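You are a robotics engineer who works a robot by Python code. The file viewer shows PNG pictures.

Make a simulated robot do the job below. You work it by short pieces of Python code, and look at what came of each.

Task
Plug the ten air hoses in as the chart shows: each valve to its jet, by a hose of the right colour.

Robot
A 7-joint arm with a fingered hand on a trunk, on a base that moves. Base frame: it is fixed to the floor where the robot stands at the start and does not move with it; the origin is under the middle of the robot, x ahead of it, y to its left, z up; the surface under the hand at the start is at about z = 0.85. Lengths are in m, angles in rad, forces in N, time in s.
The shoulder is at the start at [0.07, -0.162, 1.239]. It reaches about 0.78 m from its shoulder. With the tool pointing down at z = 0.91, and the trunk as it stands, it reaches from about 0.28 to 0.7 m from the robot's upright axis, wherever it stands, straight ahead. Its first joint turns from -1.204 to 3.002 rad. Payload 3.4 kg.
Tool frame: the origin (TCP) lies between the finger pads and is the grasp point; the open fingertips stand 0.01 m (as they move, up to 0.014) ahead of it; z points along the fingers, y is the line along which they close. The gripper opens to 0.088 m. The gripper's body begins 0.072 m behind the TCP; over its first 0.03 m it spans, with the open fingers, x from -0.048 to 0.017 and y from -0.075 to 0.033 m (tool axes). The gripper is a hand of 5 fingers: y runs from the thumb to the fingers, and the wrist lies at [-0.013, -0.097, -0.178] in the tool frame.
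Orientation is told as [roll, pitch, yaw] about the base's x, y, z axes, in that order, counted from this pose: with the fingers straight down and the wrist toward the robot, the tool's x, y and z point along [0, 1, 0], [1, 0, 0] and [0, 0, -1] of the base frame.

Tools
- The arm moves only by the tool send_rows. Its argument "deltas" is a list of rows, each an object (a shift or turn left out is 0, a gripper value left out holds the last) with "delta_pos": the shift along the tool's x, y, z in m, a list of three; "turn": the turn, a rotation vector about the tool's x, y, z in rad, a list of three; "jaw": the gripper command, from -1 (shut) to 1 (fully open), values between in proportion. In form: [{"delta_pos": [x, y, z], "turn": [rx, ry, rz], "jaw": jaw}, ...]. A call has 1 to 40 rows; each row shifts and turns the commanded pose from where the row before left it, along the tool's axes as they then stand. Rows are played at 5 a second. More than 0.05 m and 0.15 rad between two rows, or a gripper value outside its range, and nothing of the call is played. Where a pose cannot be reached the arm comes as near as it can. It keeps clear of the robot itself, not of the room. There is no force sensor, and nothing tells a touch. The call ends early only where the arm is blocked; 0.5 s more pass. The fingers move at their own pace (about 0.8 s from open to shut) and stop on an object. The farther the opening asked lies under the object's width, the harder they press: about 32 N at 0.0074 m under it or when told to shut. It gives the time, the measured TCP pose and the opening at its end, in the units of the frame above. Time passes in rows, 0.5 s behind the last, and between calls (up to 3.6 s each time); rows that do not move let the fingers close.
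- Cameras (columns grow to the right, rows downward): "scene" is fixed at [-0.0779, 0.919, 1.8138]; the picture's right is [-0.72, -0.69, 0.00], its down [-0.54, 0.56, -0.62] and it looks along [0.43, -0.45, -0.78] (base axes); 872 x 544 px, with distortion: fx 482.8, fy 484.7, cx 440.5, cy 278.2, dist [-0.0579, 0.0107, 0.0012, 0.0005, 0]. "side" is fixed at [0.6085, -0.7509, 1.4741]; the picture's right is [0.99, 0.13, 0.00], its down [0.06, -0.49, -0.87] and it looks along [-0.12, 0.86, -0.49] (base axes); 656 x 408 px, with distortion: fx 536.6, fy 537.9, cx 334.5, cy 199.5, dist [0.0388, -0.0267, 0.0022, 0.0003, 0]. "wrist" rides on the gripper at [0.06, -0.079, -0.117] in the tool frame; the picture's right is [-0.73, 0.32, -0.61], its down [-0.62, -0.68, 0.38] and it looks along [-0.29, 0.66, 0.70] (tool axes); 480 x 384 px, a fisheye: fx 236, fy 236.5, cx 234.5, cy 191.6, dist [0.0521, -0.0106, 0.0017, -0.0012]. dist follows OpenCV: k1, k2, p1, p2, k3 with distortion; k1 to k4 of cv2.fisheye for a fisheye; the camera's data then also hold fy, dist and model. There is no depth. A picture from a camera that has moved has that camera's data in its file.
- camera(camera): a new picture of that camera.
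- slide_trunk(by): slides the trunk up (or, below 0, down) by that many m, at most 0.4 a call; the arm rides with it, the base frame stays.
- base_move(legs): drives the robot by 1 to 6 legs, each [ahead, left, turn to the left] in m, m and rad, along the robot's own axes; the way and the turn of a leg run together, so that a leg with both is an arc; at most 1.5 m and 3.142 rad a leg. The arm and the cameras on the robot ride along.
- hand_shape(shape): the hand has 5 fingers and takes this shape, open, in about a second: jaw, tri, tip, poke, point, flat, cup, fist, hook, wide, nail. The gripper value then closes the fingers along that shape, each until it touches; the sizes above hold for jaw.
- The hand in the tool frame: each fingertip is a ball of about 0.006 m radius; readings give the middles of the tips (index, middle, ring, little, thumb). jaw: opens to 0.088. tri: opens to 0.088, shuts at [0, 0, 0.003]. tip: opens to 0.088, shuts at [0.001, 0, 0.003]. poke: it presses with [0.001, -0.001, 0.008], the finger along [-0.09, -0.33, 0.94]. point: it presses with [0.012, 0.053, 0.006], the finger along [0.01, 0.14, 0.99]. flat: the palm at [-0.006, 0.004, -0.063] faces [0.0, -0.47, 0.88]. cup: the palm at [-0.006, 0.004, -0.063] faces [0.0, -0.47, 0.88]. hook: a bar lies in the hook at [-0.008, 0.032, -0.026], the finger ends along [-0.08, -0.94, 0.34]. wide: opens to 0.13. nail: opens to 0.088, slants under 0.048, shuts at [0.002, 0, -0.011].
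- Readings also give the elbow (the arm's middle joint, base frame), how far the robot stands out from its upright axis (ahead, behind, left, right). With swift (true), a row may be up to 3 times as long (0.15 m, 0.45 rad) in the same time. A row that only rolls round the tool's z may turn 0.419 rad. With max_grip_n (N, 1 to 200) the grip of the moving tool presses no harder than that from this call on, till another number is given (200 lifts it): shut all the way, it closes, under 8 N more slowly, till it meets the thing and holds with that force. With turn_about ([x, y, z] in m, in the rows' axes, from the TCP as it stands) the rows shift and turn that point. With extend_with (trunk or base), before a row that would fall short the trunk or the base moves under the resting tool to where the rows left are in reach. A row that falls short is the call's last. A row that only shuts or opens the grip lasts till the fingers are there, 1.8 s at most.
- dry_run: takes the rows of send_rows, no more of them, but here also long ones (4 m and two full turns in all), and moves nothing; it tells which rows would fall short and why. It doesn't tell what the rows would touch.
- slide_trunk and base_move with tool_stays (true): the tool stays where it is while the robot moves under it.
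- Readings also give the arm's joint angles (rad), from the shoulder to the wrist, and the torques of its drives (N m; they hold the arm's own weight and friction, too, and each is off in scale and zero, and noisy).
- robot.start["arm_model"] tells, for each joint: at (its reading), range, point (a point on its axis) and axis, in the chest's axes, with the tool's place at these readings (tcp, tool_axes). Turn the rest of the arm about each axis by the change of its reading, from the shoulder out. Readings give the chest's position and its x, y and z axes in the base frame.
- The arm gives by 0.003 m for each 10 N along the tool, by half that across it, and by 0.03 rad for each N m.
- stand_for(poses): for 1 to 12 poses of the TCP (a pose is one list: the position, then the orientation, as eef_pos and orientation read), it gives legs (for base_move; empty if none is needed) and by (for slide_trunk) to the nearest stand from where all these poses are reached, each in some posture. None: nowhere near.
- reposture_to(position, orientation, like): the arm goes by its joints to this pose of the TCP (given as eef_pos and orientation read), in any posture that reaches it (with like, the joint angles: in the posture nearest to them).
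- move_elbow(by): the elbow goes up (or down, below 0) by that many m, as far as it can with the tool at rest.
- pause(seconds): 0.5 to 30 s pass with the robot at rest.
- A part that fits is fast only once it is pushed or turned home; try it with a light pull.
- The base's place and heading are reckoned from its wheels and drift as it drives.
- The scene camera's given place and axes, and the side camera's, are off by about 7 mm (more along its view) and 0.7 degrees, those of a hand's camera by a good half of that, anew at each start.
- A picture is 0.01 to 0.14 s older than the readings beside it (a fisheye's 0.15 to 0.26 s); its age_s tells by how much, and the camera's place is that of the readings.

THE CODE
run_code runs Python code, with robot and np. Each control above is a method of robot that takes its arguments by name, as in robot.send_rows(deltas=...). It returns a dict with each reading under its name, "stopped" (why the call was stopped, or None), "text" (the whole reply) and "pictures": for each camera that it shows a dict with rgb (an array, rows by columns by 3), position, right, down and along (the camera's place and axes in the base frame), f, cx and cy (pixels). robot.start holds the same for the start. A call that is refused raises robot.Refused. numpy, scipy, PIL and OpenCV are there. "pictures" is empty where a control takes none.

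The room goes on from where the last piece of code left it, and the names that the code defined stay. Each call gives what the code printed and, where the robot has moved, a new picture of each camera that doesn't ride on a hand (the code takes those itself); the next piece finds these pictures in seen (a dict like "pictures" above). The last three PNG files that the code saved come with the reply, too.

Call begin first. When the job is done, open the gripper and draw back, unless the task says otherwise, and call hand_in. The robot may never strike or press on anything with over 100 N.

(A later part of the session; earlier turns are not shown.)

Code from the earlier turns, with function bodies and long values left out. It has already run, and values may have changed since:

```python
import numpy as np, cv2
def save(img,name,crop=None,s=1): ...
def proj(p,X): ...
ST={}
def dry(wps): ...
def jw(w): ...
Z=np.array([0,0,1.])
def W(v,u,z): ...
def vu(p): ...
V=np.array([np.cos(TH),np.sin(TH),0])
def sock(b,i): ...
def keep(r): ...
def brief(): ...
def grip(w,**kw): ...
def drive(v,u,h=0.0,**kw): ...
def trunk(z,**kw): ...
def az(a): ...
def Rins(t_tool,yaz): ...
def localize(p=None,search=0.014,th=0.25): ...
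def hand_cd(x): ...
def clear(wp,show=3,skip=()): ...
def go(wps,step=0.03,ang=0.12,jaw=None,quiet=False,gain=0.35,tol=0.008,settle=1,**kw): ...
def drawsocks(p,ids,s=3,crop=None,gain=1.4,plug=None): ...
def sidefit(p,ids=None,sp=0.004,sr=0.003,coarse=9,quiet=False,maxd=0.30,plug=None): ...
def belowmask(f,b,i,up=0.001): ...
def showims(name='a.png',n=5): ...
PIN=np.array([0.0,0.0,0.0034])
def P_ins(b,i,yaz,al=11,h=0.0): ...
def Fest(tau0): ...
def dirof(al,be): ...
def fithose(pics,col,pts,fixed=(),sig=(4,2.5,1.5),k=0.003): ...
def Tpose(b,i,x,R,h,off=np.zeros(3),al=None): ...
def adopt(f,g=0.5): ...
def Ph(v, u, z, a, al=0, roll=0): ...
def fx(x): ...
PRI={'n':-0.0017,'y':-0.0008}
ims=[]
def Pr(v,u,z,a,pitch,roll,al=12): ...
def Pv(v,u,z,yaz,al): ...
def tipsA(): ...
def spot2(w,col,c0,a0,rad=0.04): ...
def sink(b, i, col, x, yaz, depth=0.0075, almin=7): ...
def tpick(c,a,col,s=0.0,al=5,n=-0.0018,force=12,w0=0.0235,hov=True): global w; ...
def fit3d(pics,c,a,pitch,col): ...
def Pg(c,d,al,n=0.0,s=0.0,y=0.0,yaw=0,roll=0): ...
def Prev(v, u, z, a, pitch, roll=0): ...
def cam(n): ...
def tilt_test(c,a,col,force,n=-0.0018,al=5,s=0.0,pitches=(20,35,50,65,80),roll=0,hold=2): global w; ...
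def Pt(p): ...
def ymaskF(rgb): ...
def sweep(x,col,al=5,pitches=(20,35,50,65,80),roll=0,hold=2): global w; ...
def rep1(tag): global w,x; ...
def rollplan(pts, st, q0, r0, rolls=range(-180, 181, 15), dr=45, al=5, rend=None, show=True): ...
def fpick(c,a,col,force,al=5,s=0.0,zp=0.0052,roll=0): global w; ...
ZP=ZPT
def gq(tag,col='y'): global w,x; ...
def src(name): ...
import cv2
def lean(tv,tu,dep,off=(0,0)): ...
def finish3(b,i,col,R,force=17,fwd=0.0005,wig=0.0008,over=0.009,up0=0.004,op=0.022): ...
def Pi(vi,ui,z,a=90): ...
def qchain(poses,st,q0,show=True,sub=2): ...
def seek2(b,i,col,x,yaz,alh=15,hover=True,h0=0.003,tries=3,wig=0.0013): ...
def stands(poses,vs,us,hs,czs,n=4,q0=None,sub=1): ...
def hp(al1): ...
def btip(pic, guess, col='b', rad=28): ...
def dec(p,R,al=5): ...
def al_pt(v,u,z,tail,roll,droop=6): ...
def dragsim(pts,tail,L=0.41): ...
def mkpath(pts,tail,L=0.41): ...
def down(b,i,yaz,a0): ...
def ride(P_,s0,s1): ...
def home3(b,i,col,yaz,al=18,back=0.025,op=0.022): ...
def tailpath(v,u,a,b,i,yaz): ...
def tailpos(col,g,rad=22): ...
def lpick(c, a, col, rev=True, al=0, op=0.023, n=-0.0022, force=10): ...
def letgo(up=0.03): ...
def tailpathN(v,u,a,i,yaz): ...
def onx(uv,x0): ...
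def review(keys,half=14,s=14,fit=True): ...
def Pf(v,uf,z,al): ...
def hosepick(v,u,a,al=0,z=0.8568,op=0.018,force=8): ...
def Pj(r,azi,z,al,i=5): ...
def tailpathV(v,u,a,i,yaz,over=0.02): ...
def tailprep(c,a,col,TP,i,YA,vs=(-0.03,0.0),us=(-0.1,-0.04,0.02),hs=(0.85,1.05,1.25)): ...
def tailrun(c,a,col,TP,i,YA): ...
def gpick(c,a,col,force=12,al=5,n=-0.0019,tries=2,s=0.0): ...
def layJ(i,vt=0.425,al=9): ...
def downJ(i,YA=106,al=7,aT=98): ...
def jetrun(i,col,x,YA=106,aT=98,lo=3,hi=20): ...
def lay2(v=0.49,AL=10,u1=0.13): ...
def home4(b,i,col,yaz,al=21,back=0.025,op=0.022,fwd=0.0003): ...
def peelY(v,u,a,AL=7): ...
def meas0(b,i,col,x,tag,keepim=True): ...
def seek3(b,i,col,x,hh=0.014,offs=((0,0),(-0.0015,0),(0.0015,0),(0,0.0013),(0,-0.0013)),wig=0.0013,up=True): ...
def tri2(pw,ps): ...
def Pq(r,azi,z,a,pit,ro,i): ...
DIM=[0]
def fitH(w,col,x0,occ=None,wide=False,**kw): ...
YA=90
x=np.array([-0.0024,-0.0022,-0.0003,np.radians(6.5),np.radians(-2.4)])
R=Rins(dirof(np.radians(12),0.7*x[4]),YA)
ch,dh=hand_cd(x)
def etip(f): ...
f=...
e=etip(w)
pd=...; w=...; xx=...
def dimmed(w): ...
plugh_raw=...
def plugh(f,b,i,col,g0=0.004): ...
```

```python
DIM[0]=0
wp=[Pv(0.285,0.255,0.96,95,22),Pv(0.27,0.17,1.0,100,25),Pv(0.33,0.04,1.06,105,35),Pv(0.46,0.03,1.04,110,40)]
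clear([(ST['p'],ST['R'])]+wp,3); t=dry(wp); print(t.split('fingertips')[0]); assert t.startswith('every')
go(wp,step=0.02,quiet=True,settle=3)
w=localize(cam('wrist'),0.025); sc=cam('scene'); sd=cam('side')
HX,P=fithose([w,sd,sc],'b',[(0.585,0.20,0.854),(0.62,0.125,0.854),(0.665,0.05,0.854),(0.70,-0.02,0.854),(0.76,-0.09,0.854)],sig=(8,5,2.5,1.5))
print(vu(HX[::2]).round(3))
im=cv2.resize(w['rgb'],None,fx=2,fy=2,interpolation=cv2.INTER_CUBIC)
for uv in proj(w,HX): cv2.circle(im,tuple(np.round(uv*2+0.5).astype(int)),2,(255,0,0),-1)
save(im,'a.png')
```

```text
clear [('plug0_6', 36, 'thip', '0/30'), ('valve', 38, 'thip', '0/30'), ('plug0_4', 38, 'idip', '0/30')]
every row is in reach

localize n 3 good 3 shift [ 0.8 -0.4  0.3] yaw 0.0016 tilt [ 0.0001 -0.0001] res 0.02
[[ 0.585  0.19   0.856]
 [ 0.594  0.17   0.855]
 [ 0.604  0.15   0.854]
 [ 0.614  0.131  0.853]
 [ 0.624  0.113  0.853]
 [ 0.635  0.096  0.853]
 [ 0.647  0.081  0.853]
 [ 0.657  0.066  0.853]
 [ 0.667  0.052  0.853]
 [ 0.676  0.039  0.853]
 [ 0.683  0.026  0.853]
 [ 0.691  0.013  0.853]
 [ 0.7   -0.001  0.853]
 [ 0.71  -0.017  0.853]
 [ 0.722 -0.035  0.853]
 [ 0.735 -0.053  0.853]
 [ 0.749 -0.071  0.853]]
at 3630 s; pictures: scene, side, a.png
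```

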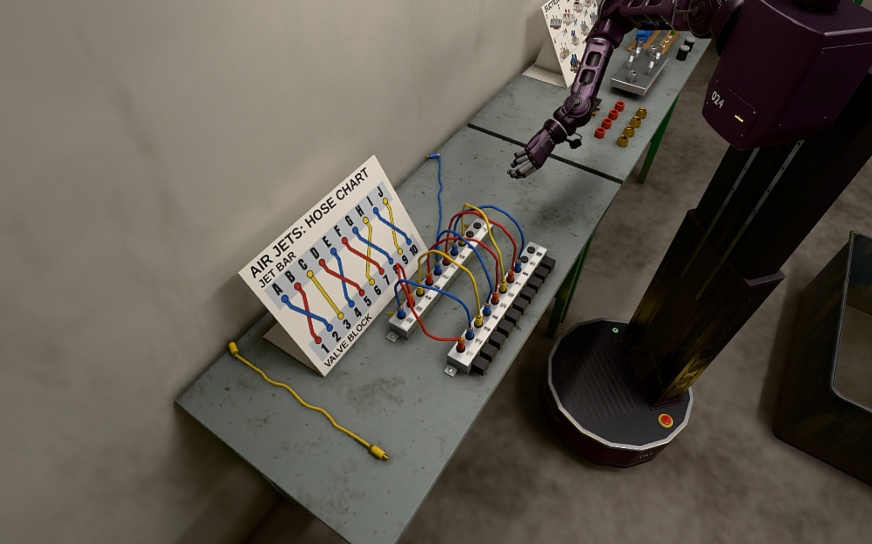

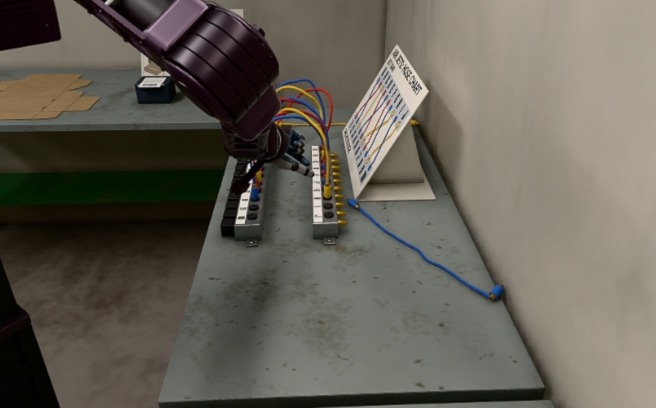

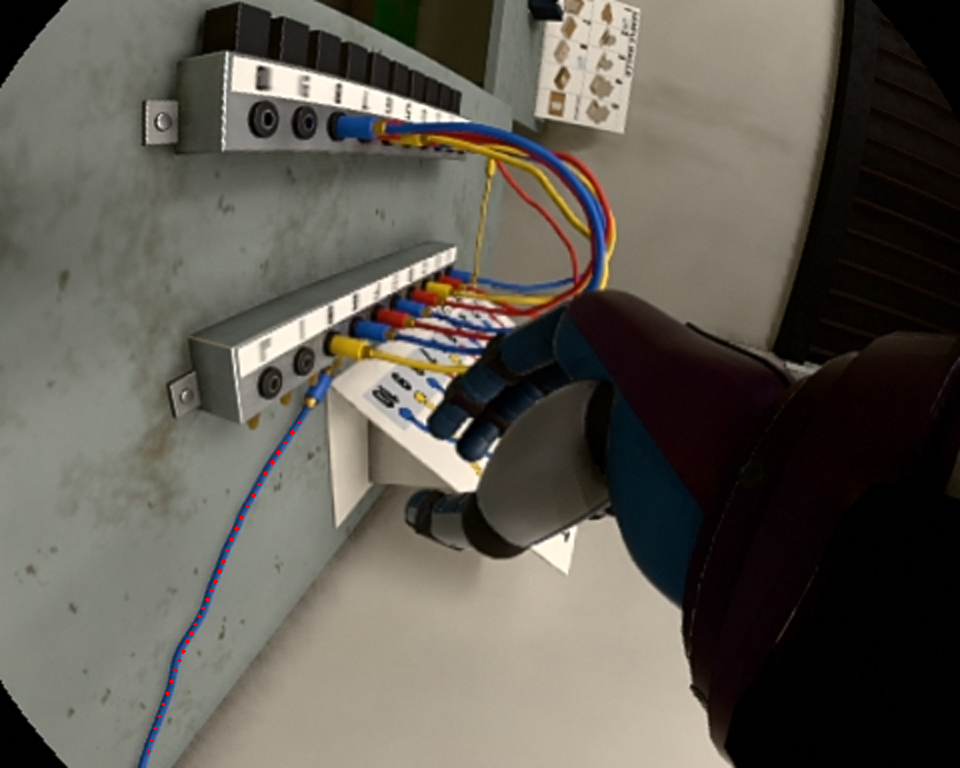

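```python
MV=[Ph(0.619,0.122,0.857,119,0),Ph(0.619,0.122,0.882,119,0),Ph(0.625,0.085,0.95,119,0),Ph(0.60,0.01,0.99,125,0),Ph(0.54,-0.06,0.98,150,0),Ph(0.42,-0.065,0.94,170,0),Ph(0.44,-0.07,0.905,170,0),Ph(0.47,-0.075,0.866,170,0)]
clear(MV,3); print(brief())
o=stands(MV,(-0.01,0.02,0.04),(-0.1,-0.04,0.04),(0.4,0.6,0.8,1.0),[1.44,1.36],q0=list(ST['q']),n=5)
```

```text
clear [('table', 14, 'thip', '0/37'), ('noz', 35, 'thmcp', '0/37'), ('jet', 55, 'thmcp', '0/37')]
t3630 vuz[0.4604, 0.0291, 1.0415] w0.0208 q[0.06, 1.27, -0.98, 2.04, -0.71, -0.5, 0.69] elb[0.38, -0.31, 1.32] base[-0.011, -0.078, 0.825] cz1.438 
[0.04 0.04 0.6  1.44] [0.76, 0.94, 0.79, 0.89, 0.78, 0.75, 0.96, 0.92] [ 0.6  0.5 -1.1  0.8  0.4 -0.4  0.9] [ 0.4  1.1 -1.6  1.3  0.4  0.3  0.5]
[-0.01  0.04  0.4   1.36] [0.71, 0.84, 0.71, 0.76, 0.92, 0.67, 0.86, 0.84] [ 0.8  0.4 -1.3  0.7  0.7 -0.5  0.5] [ 0.5  1.1 -1.2  1.4  2.  -0.5 -1.3]
[ 0.04 -0.04  0.8   1.44] [0.73, 0.88, 0.72, 0.81, 0.77, 0.65, 0.86, 1.02] [ 0.5  0.5 -1.   0.8  0.3 -0.4  1. ] [-0.1  1.1 -0.8  1.4 -0.5  0.2  1.2]
[-0.01  0.04  0.8   1.36] [0.93, 0.87, 0.82, 0.82, 0.81, 0.63, 0.81, 1.03] [ 0.5  0.9 -1.1  1.1  0.5 -0.5  1. ] [ 0.1  1.4 -1.3  1.4  0.4  0.4  0.6]
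[0.02 0.04 0.4  1.36] [0.83, 0.76, 0.65, 0.73, 0.78, 0.57, 0.75, 0.87] [ 0.8  0.5 -1.2  1.   0.5 -0.6  0.7] [ 0.5  1.1 -1.3  1.5  2.  -0.4 -1.3]
at 3630 s; pictures: none, as the robot has not moved
```

```python
go([Ph(0.52,0.0,1.03,115,15)],quiet=True)
trunk(1.38,tool_stays=True); drive(-0.005,0.04,0.65,tool_stays=True)
t=dry([Ph(0.62,0.09,0.93,119,0)]+MV); print(t.split('fingertips')[0]); assert t.startswith('every')
go([Ph(0.625,0.105,0.91,119,0)],quiet=True,settle=3,jaw=jw(0.02))
w=localize(cam('wrist'),0.025)
im=cv2.resize(w['rgb'],None,fx=2,fy=2,interpolation=cv2.INTER_CUBIC)
for uv in proj(w,HX): cv2.circle(im,tuple(np.round(uv*2+0.5).astype(int)),2,(255,0,0),-1)
save(im,'a.png')
```

```text
trunk t3635 vuz[0.52, -0.0, 1.0338] w0.0208 q[0.17, 1.44, -0.75, 2.03, 0.46, -0.67, 1.55] elb[0.4, -0.32, 1.32] base[-0.011, -0.078, 0.825] cz1.383 
drive t3638 vuz[0.5208, -0.003, 1.0337] w0.0208 q[0.12, 1.55, -0.8, 1.99, 0.52, -0.41, 1.42] elb[0.35, -0.28, 1.36] base[-0.005, 0.042, 0.649] cz1.383 
every row is in reach

localize n 2 good 2 shift [-0.4  1.7 -1.5] yaw -0.0012 tilt [-0.0001 -0.0005] res 0.07
at 3641 s; pictures: scene, side, a.png
```

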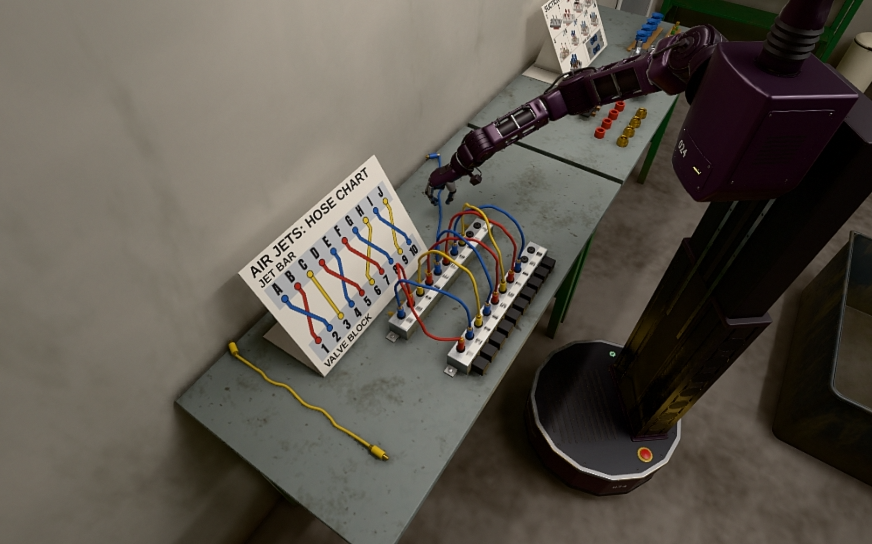

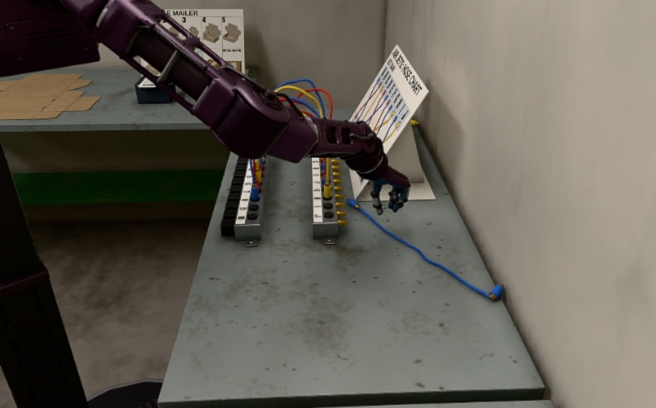

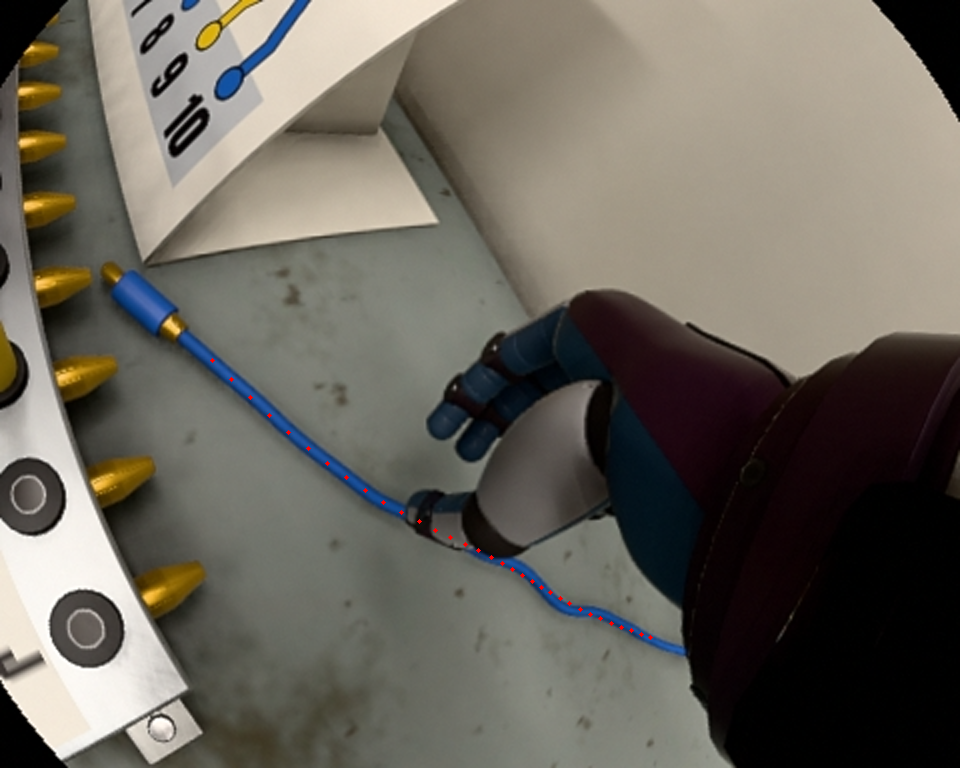

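```python
hosepick(0.619,0.122,119,0)
```

```text
[0.6199 0.1215 0.8565]
[[7.2, 1.3, 3.1], [-7.8, 3.4, 3.9], [-0.1, -1.1, 3.0]]
at 3649 s; pictures: scene, side, a.png
```

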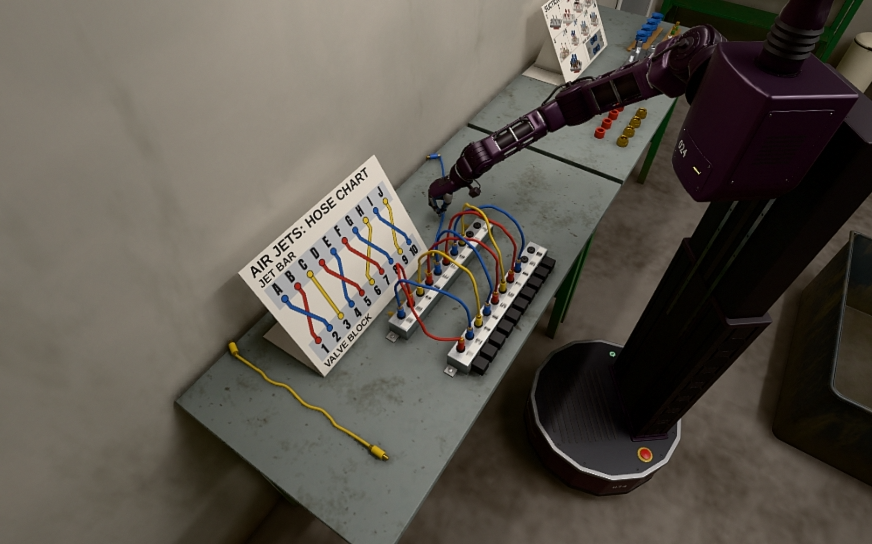

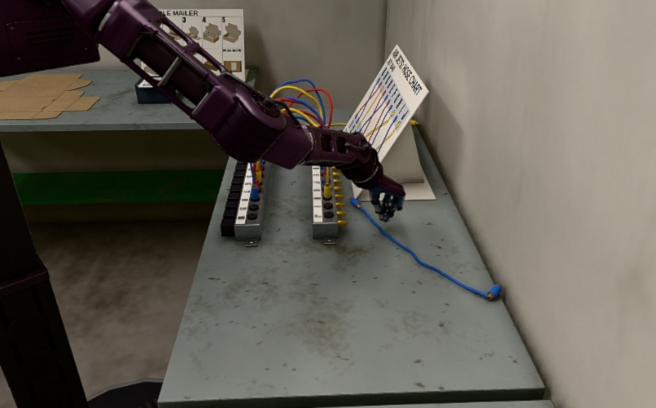

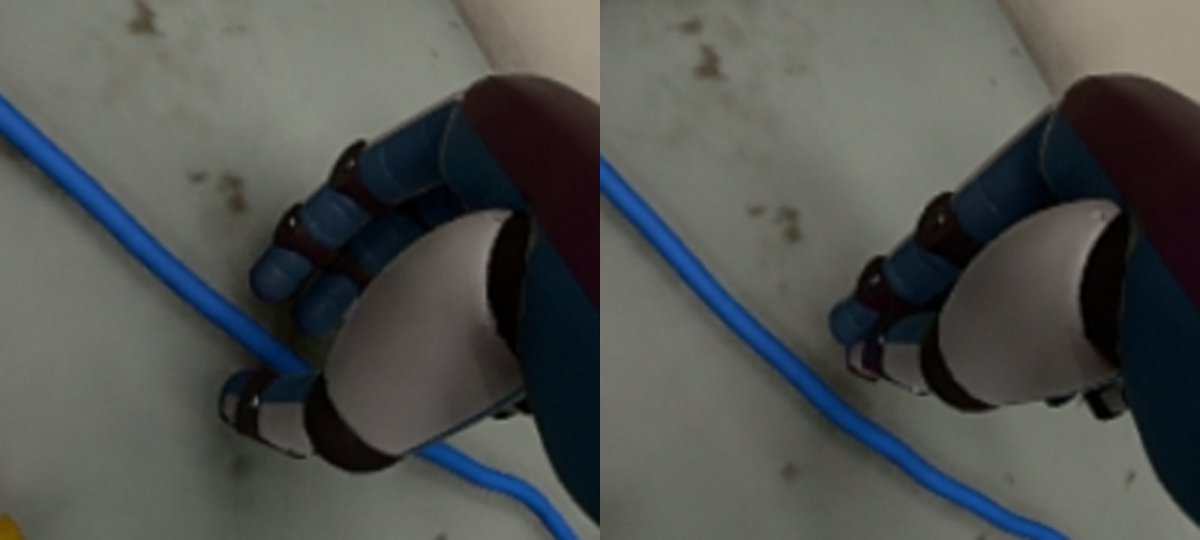

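```python
grip(0.018); w=cam('wrist'); sd=cam('side')
HX,P=fithose([w,sd],'b',[tuple(q) for q in vu(HX[[0,4,8,12,16]])],sig=(6,3,1.5)); print(vu(HX[::4]).round(4))
k=np.argmin(abs(vu(HX)[:,1]-0.125)); hv,hu,_=vu(HX[k]); d=vu(HX[k-2]-HX[k+2]); ha=np.degrees(np.arctan2(d[1],d[0])); print(hv,hu,ha)
go([Ph(hv,hu,0.866,ha,0)],step=0.008,quiet=True,settle=2); ST['tau0']=np.array(ST['r']['joint torques'])
go([Ph(hv,hu,0.8535,ha,0)],step=0.003,quiet=True,settle=3,gain=0); print(vu(ST['mp']+ST['mR']@PIN),Fest(ST['tau0']).round(1))
keep(robot.send_rows(deltas=[{'jaw':-1},{'jaw':-1},{},{}],max_grip_n=5)); w0=cam('wrist'); print(tipsA()[[0,1,4]].tolist(),Fest(ST['tau0']).round(1))
go([(ST['p']+0.008*Z,ST['R']),(ST['p']+0.028*Z,ST['R'])],step=0.005,quiet=True,settle=3,gain=0); w=cam('wrist'); print(tipsA()[[0,1,4]].tolist())
save(np.hstack([cv2.resize(k['rgb'][120:300,130:330],None,fx=3,fy=3,interpolation=cv2.INTER_CUBIC) for k in (w0,w)]),'a.png')
```

```text
[[0.586  0.1856 0.861 ]
 [0.5934 0.1662 0.8599]
 [0.601  0.1472 0.8587]
 [0.6086 0.1287 0.8576]
 [0.6158 0.111  0.8572]
 [0.6224 0.0944 0.8578]
 [0.6305 0.0783 0.8579]
 [0.6418 0.0624 0.8563]
 [0.6552 0.0465 0.8535]]
0.6104283572715101 0.1241617951858836 112.35026040547268
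[0.6117 0.1239 0.8557] [ 0.1 -0.2 -3.9]
[[7.0, 10.1, 1.4], [-7.1, 9.4, 1.9], [0.5, -7.1, 0.0]] [-2.  -0.4 -1.2]
[[7.8, 6.9, 2.5], [-7.2, 8.5, 2.3], [1.2, -6.4, 0.9]]
at 3659 s; pictures: scene, side, a.png
```

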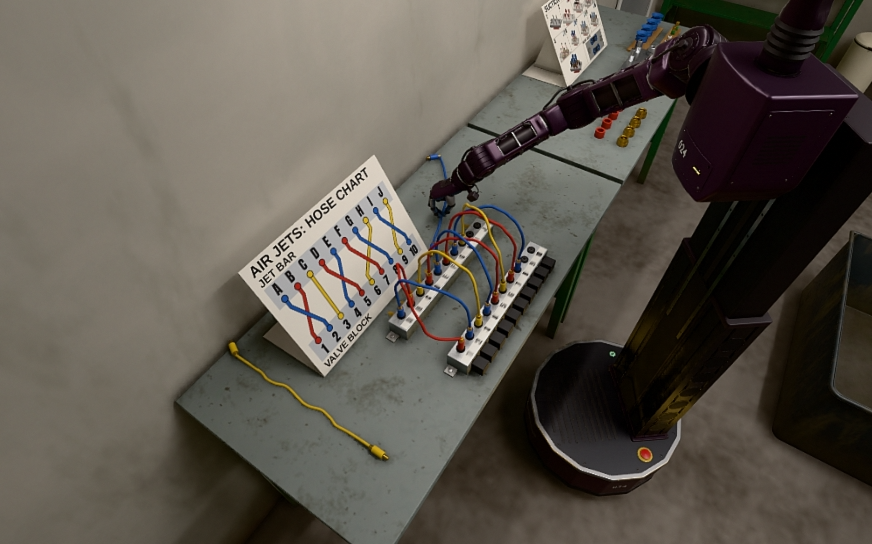

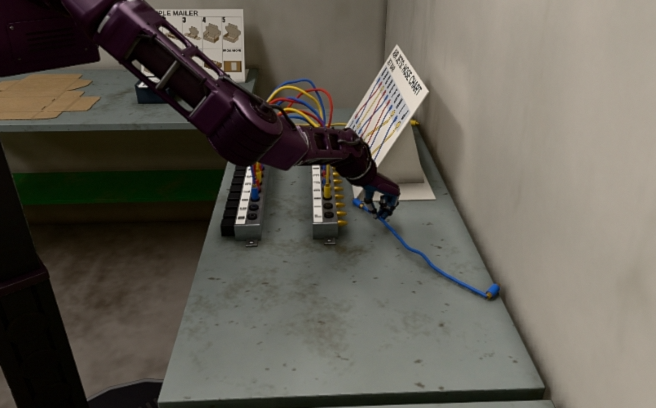

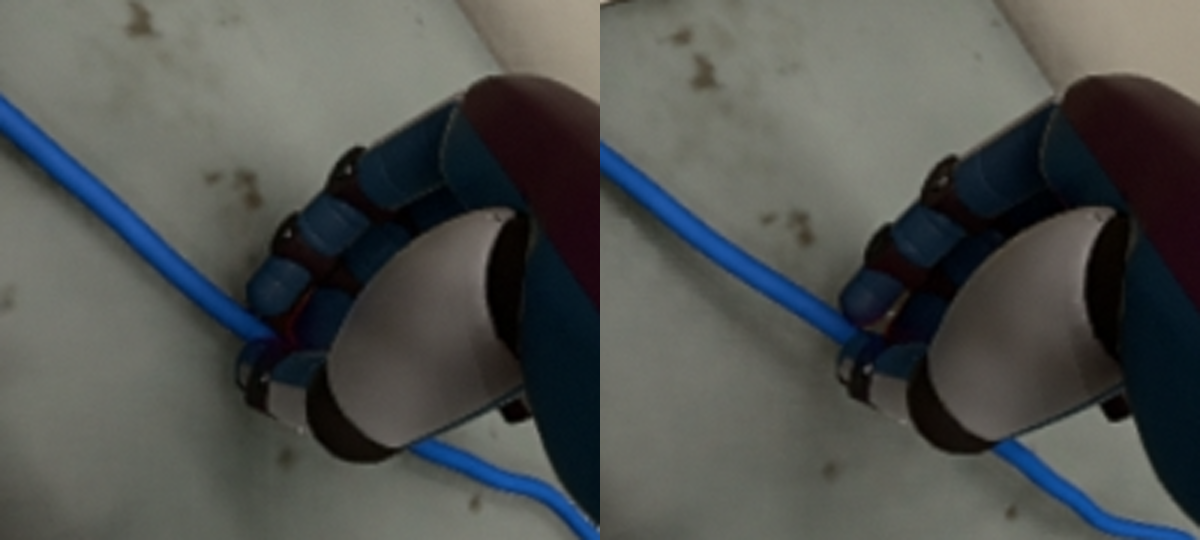

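```python
MV=[Ph(0.625,0.09,0.94,114,0),Ph(0.605,0.02,0.985,122,0),Ph(0.54,-0.06,0.98,148,0),Ph(0.42,-0.065,0.945,168,0),Ph(0.44,-0.07,0.905,168,0),Ph(0.47,-0.075,0.866,168,0)]
go(MV[:2],step=0.012,ang=0.06,quiet=True,settle=2); T=tipsA(); print(T[[0,1,4]].tolist()); s1=cam('side')['rgb']
assert T[1][1]-T[4][1]>10
go(MV[2:4],step=0.012,ang=0.06,quiet=True,settle=4); print(tipsA()[[0,1,4]].tolist()); w=cam('wrist')
save(np.hstack([s1[:384,200:560],w['rgb']]),'a.png',None,1.6)
```

```text
[[6.5, 2.2, 4.5], [-8.0, 1.7, 3.2], [0.0, -3.9, 2.0]]
Traceback (most recent call last):
  File "code487", line 3, in <module>
    assert T[1][1]-T[4][1]>10
           ^^^^^^^^^^^^^^^^^^
AssertionError
at 3663 s; pictures: scene, side
```

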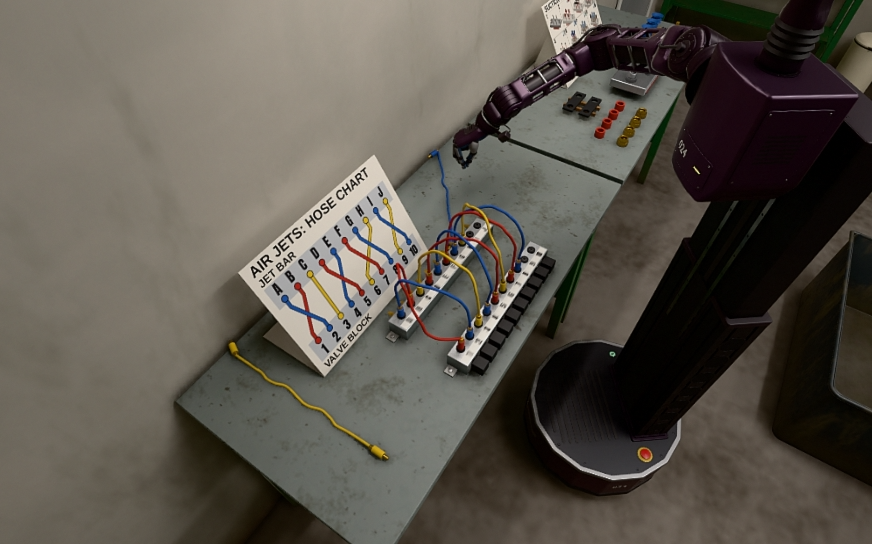

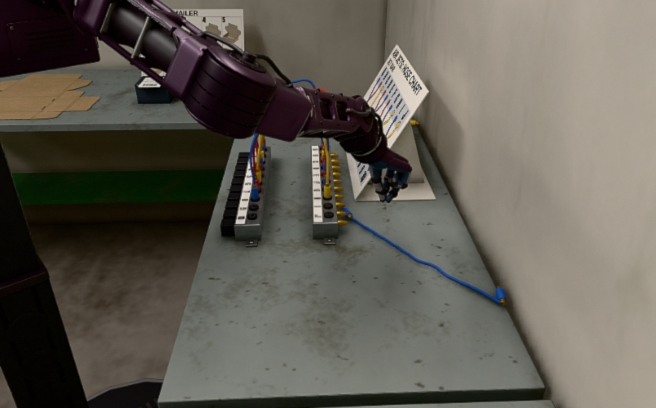

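```python
grip(0.02); go([Ph(0.63,0.05,0.95,119,0)],quiet=True,settle=3); w=localize(cam('wrist'),0.025); save(w['rgb'],'a.png',None,2)
sd=cam('side'); save(cv2.resize(sd['rgb'][180:320,300:520],None,fx=4,fy=4,interpolation=cv2.INTER_CUBIC),'b.png')
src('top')
```

```text
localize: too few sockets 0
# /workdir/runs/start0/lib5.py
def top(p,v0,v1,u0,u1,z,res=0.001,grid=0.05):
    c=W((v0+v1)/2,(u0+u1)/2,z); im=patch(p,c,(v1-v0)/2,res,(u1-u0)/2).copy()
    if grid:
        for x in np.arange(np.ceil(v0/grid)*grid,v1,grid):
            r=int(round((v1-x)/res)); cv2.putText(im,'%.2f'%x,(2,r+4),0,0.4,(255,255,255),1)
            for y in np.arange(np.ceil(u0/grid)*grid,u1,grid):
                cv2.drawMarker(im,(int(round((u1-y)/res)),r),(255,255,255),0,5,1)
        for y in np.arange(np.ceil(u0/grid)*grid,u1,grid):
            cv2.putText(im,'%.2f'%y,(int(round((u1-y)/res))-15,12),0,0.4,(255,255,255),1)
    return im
at 3667 s; pictures: scene, side, a.png, b.png
```

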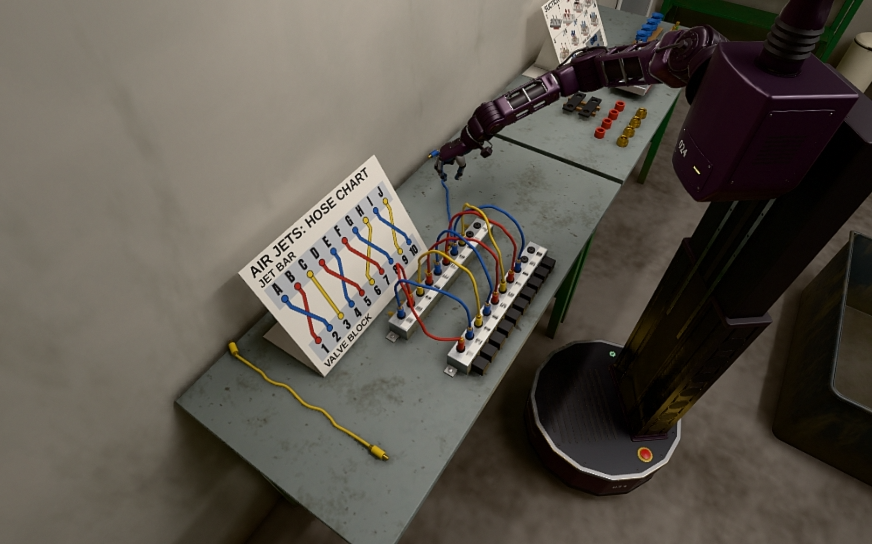

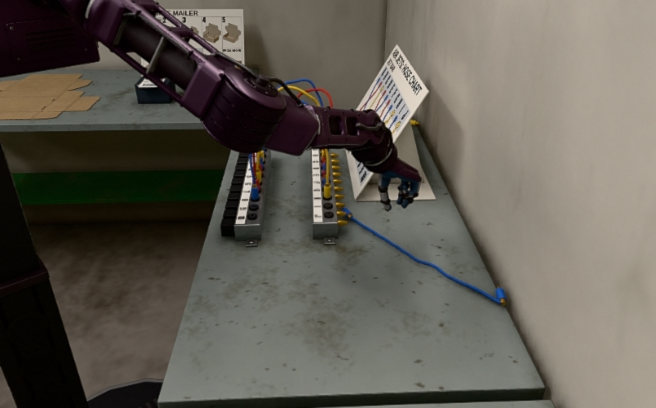

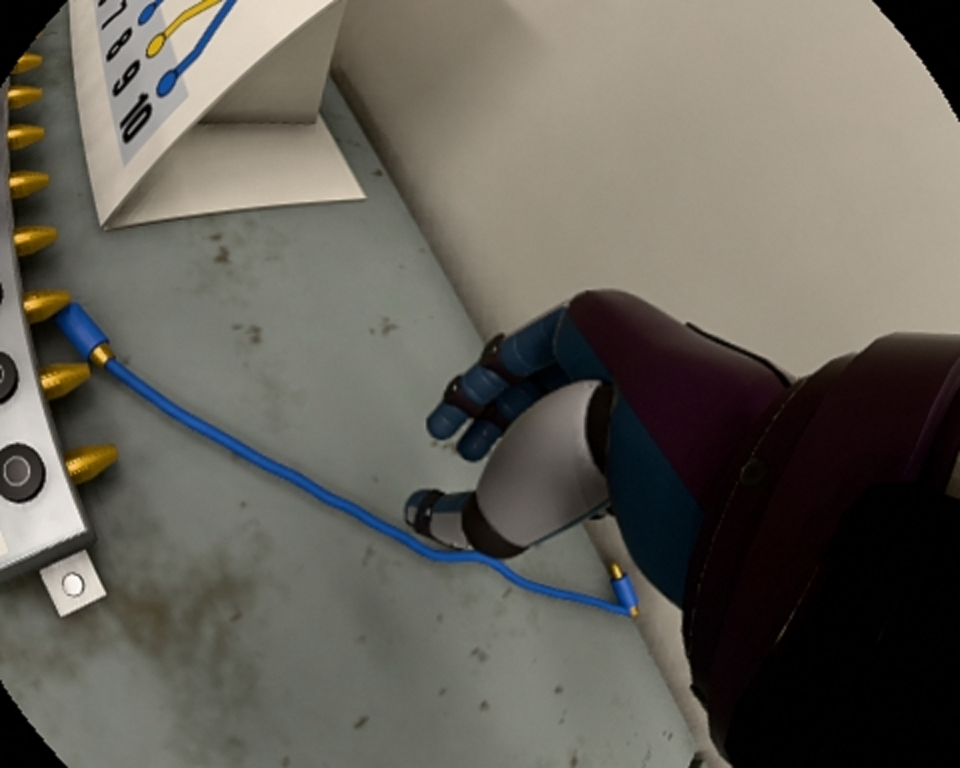

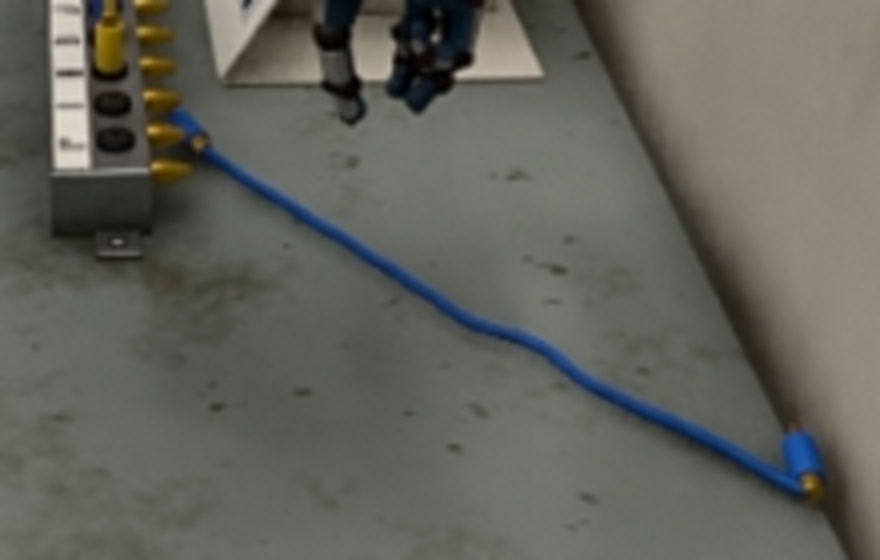

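```python
HX,P=fithose([w,sd],'b',[(0.562,0.152,0.857),(0.60,0.10,0.855),(0.65,0.045,0.854),(0.70,-0.02,0.854),(0.76,-0.09,0.854)],sig=(10,6,3,1.5)); print(vu(HX[::4]).round(4))
k=np.argmin(abs(vu(HX)[:,1]-0.112)); hv,hu,hz=vu(HX[k]); d=vu(HX[k-2]-HX[k+2]); ha=np.degrees(np.arctan2(d[1],d[0])); print(hv,hu,hz,ha)
MV=[Ph(hv+0.004,hu-0.03,0.862,ha,0),Ph(hv+0.002,hu-0.075,0.862,ha,0),Ph(0.565,-0.005,0.862,138,0),Ph(0.495,-0.055,0.862,162,0)]
cl=clear([Ph(hv,hu,0.89,ha,0),Ph(hv,hu,0.8535,ha,0)]+MV,4); t=dry([Ph(hv,hu,0.89,ha,0),Ph(hv,hu,0.8535,ha,0)]+MV); print(t.split('fingertips')[0]); assert cl>0.003 and t.startswith('every')
go([Ph(hv,hu,0.90,ha,0),Ph(hv,hu,0.866,ha,0)],step=0.012,quiet=True,settle=2,jaw=jw(0.017)); ST['tau0']=np.array(ST['r']['joint torques'])
go([Ph(hv,hu,0.8532,ha,0)],step=0.003,quiet=True,settle=3,gain=0); print(vu(ST['mp']+ST['mR']@PIN),Fest(ST['tau0']).round(1))
keep(robot.send_rows(deltas=[{'jaw':-1},{'jaw':-1},{},{}],max_grip_n=4)); w0=cam('wrist'); print(tipsA()[[0,1,4]].tolist())
go([Ph(hv,hu,0.861,ha,0)]+MV[:2],step=0.007,quiet=True,settle=1,gain=0); T=tipsA(); print(T[[0,1,4]].tolist())
if T[1][1]-T[4][1]>10: go(MV[2:],step=0.008,ang=0.05,quiet=True,settle=3); print(tipsA()[[0,1,4]].tolist())
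w=cam('wrist'); save(np.hstack([w0['rgb'],w['rgb']]),'a.png',None,1.5)
```

```text
[[ 0.5568  0.1565  0.8602]
 [ 0.5745  0.1321  0.8594]
 [ 0.5937  0.1071  0.8582]
 [ 0.6151  0.0809  0.8564]
 [ 0.6355  0.0545  0.8554]
 [ 0.6532  0.0278  0.8563]
 [ 0.675  -0.0023  0.8574]
 [ 0.7076 -0.0389  0.8571]
 [ 0.7468 -0.0794  0.8558]]
0.588685678892464 0.11343990931628199 0.8585868214156722 128.10376736077535
clear [('table', 11, 'thip', '3/20'), ('noz', 15, 'thip', '3/20'), ('jet', 28, 'thmcp', '3/20'), ('jsock', 36, 'thmcp', '3/20')]
every row is in reach

[0.5888 0.1157 0.8571] [-0.4  0.2 -6.3]
[[7.5, 4.1, 4.5], [-8.6, 5.1, 4.1], [-1.0, -10.1, 4.2]]
[[7.5, 4.1, 4.5], [-8.6, 5.1, 4.1], [-1.0, -10.1, 4.2]]
[[7.5, 4.1, 4.5], [-8.6, 5.1, 4.1], [-1.0, -10.1, 4.2]]
at 3682 s; pictures: scene, side, a.png
```

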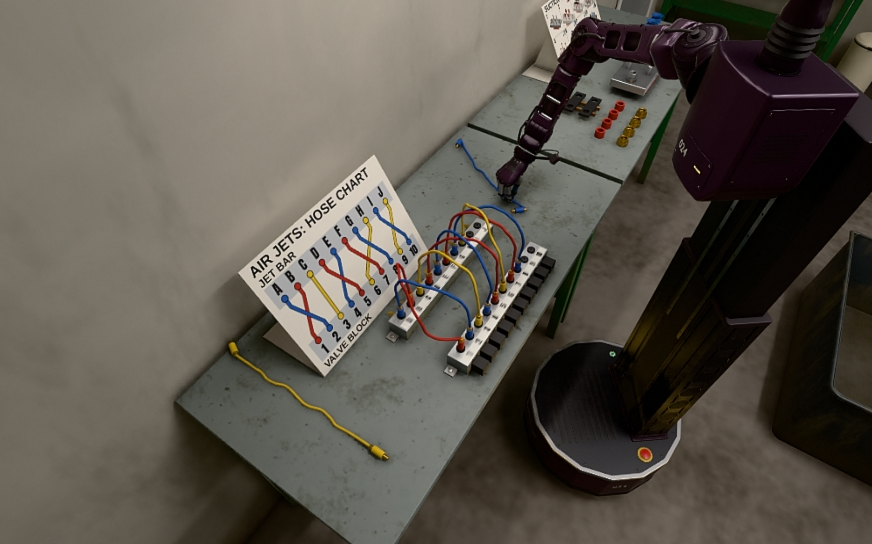

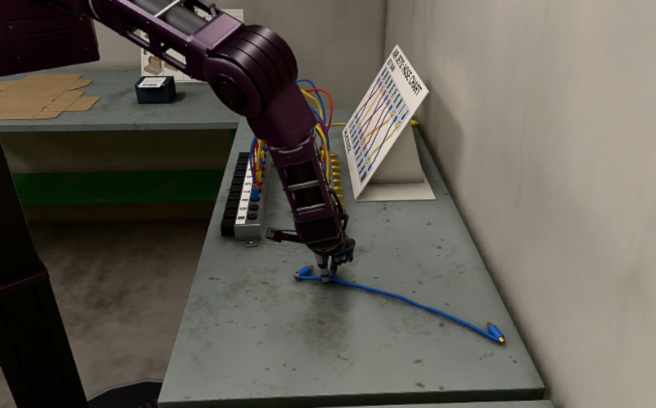

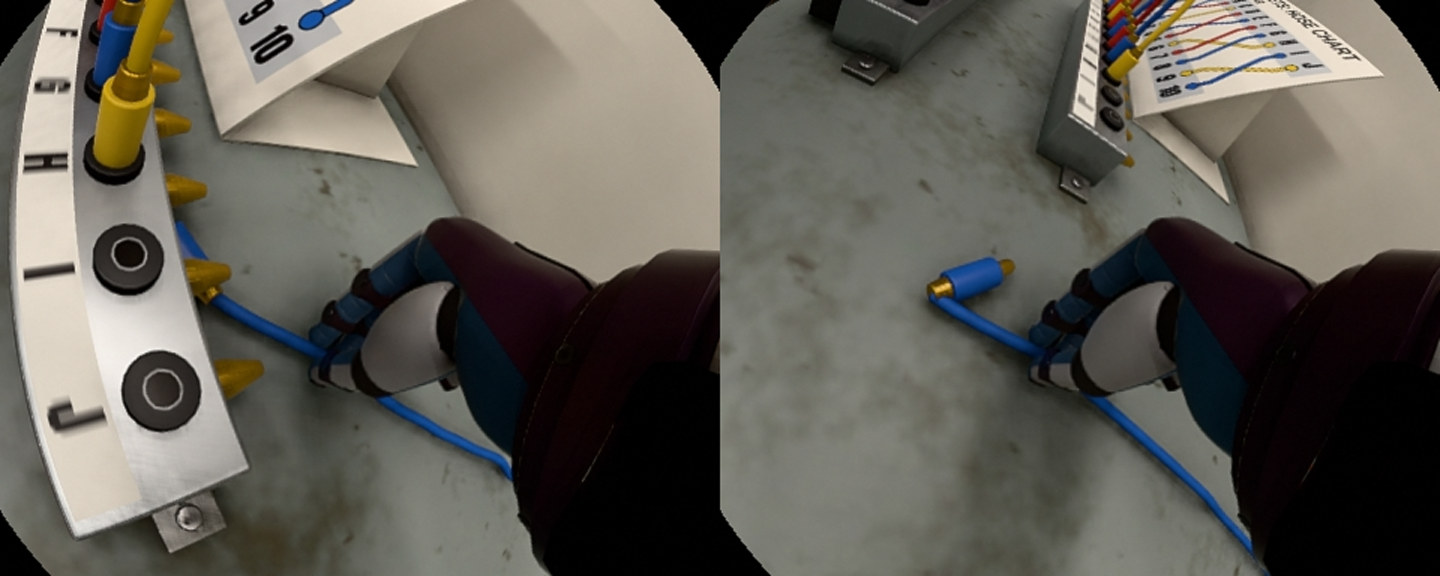

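```python
MV=[Ph(0.475,-0.06,0.885,164,0),Ph(0.43,-0.06,0.912,166,0),Ph(0.43,-0.06,0.912,166,0),Ph(0.45,-0.066,0.895,166,0),Ph(0.468,-0.071,0.878,166,0),Ph(0.485,-0.075,0.861,166,0)]
go(MV[:2],step=0.01,quiet=True,settle=3,gain=0); T=tipsA(); print(T[[0,1,4]].tolist()); w0=cam('wrist')
if T[1][1]-T[4][1]>10: go(MV[3:],step=0.007,quiet=True,settle=3); print(tipsA()[[0,1,4]].tolist())
w=cam('wrist'); save(np.hstack([w0['rgb'],w['rgb']]),'a.png',None,1.5)
```

```text
[[7.5, 4.1, 4.5], [-8.6, 5.1, 4.1], [-1.0, -10.1, 4.2]]
[[7.5, 4.1, 4.5], [-8.6, 5.1, 4.1], [-1.0, -10.1, 4.2]]
at 3690 s; pictures: scene, side, a.png
```

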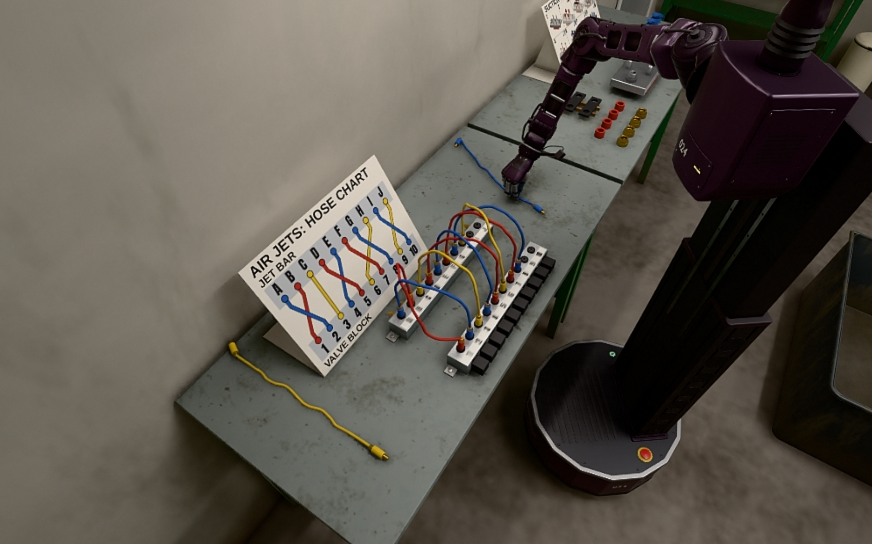

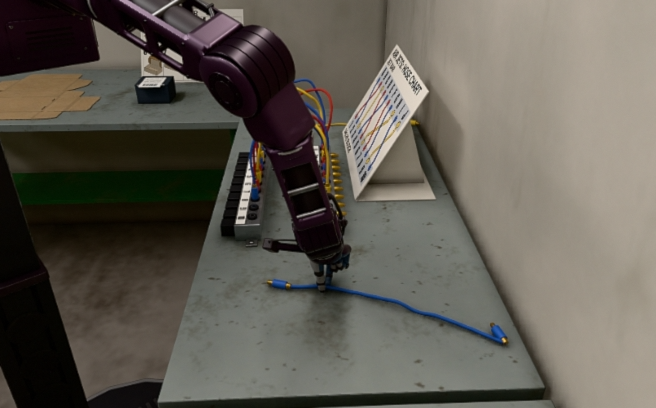

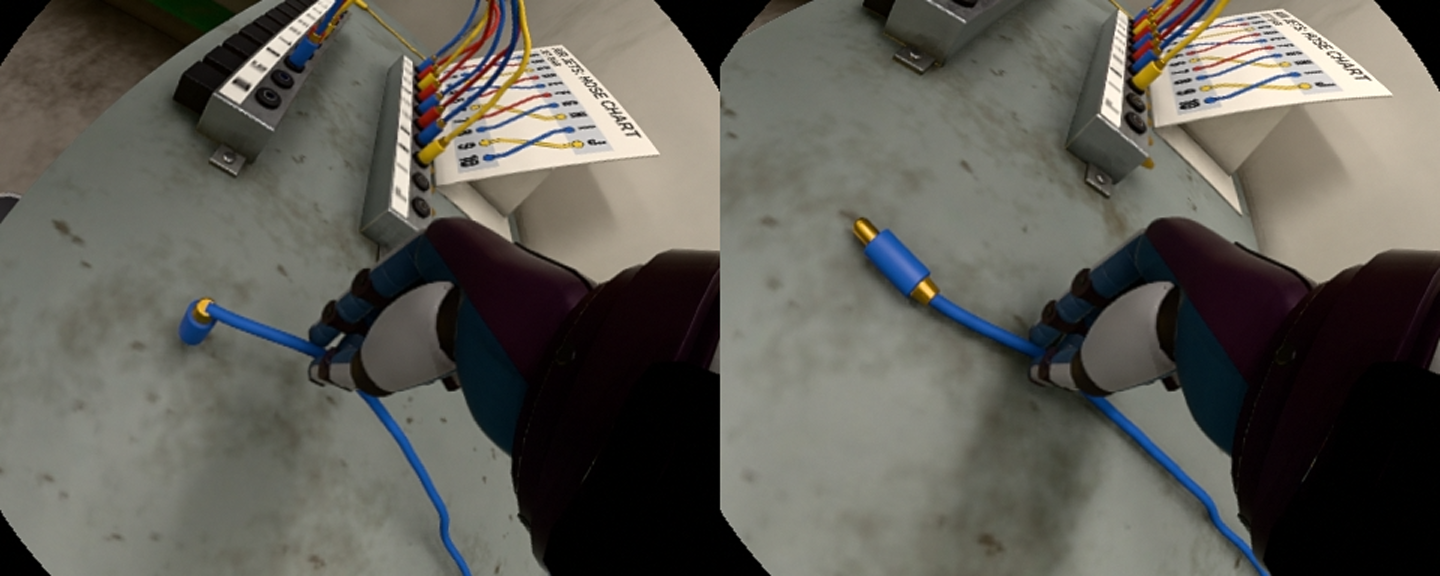

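```python
keep(robot.send_rows(deltas=[{'jaw':jw(v_)} for v_ in (0.006,0.012,0.02,0.03,0.04)]+[{}],max_grip_n=12))
R=ST['R']; go([(ST['p']+0.003*R[:,1]+0.012*Z,R),Ph(0.44,-0.068,0.94,162,5)],step=0.012,quiet=True,settle=3)
w=localize(cam('wrist'),0.025); c,d,a,e=spot2(w,'b',W(0.405,-0.058,ZP),160,0.04); v,u,_=vu(c)
AL=8
pk=[Ph(v,u,ZP,a,5),Pr(v+0.01,u-0.004,0.93,162,-14,0,AL),Pr(v+0.03,u-0.018,1.03,163,-33,20,AL),Pr(v+0.06,u-0.055,1.13,166,-50,45,AL),Pr(0.50,-0.18,1.22,175,-67,78,AL),Pr(0.51,-0.235,1.28,178,-79,96,AL),Pr(0.50,-0.275,1.312,170,-85,92,AL)]
def lay3(v=0.49,AL=10,u1=0.054):
    return [Pr(v,-0.26,1.296,120,-85,45,AL),Pr(v,-0.20,1.288,112,-84,38,AL),Pr(v,u1-0.195,1.279,106,-80,34,AL),Pr(v-0.005,u1-0.14,1.264,103,-75,35,AL),Pr(v-0.015,u1-0.065,1.232,100,-68,40,AL),Pr(v-0.03,u1,1.197,99,-58,50,AL)]
LI=lay3(0.49,10,0.06)
o=stands(pk+LI,(-0.13,-0.10,-0.07),(-0.3,-0.24,-0.18),(0.5,0.6,0.75),[1.44],q0=[0.8,0.6,-2.0,1.1,0.5,0.1,0.9],n=4)
for S in [(-0.01,-0.06,0.6,1.44),(-0.03,-0.04,0.6,1.44)]: qchain(LI[-1:]+downJ(8,100,8,95)+[P_ins(1,8,100,12,0.03),P_ins(1,8,100,12,0.0)],S,[0.08,0.63,-0.85,2.19,2.05,1.42,-0.61])
```

```text
localize: too few sockets 1
spot [ 0.4156 -0.0366  0.8578] 161.0 r0.08 1776
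[-0.07 -0.18  0.5   1.44] [0.65, 0.76, 0.53, 0.44, 0.54, 0.72, 0.43, 0.48, 0.45, 0.41, 0.41, 0.54, 0.51] [ 0.9  0.4 -1.9  0.8 -0.4  0.2  1.8] [ 0.2  0.1 -0.6  1.7  1.9  0.9 -0.7]
[-0.07 -0.24  0.6   1.44] [0.62, 0.69, 0.62, 0.56, 0.65, 0.68, 0.51, 0.43, 0.4, 0.4, 0.44, 0.39, 0.39] [ 0.9  0.3 -1.9  0.7 -0.4  0.2  1.9] [ 0.3 -0.  -0.5  1.6 -1.4 -0.8  2.5]
[-0.07 -0.3   0.75  1.44] [0.49, 0.62, 0.7, 0.65, 0.72, 0.62, 0.42, 0.36, 0.35, 0.39, 0.46, 0.42, 0.38] [ 0.8  0.3 -1.8  0.5 -0.4  0.2  1.9] [ 0.3 -0.  -0.4  1.4 -1.4 -0.9  2.5]
[-0.1  -0.18  0.6   1.44] [0.6, 0.59, 0.4, 0.33, 0.46, 0.6, 0.34, 0.41, 0.52, 0.49, 0.47, 0.51, 0.57] [ 0.8  0.5 -1.8  0.6 -0.4  0.3  1.7] [ 0.2  0.2 -0.5  1.7  1.9  0.8 -0.7]
[-0.01 -0.06  0.6   1.44] [0.34, 0.48, 0.36, 0.29, 0.6, 0.59, 0.54, 0.53] [-0.3  0.3 -0.3  2.2  1.9  0.8 -0.7] [ 0.3  0.1 -0.6  0.7  0.6  0.5 -1.6]
[-0.03 -0.04  0.6   1.44] [0.35, 0.48, 0.4, 0.3, 0.61, 0.63, 0.59, 0.56] [-0.3  0.3 -0.3  2.2  1.9  0.7 -0.7] [ 0.3  0.2 -0.6  0.7  0.4  0.5 -1.5]
at 3695 s; pictures: scene, side
```

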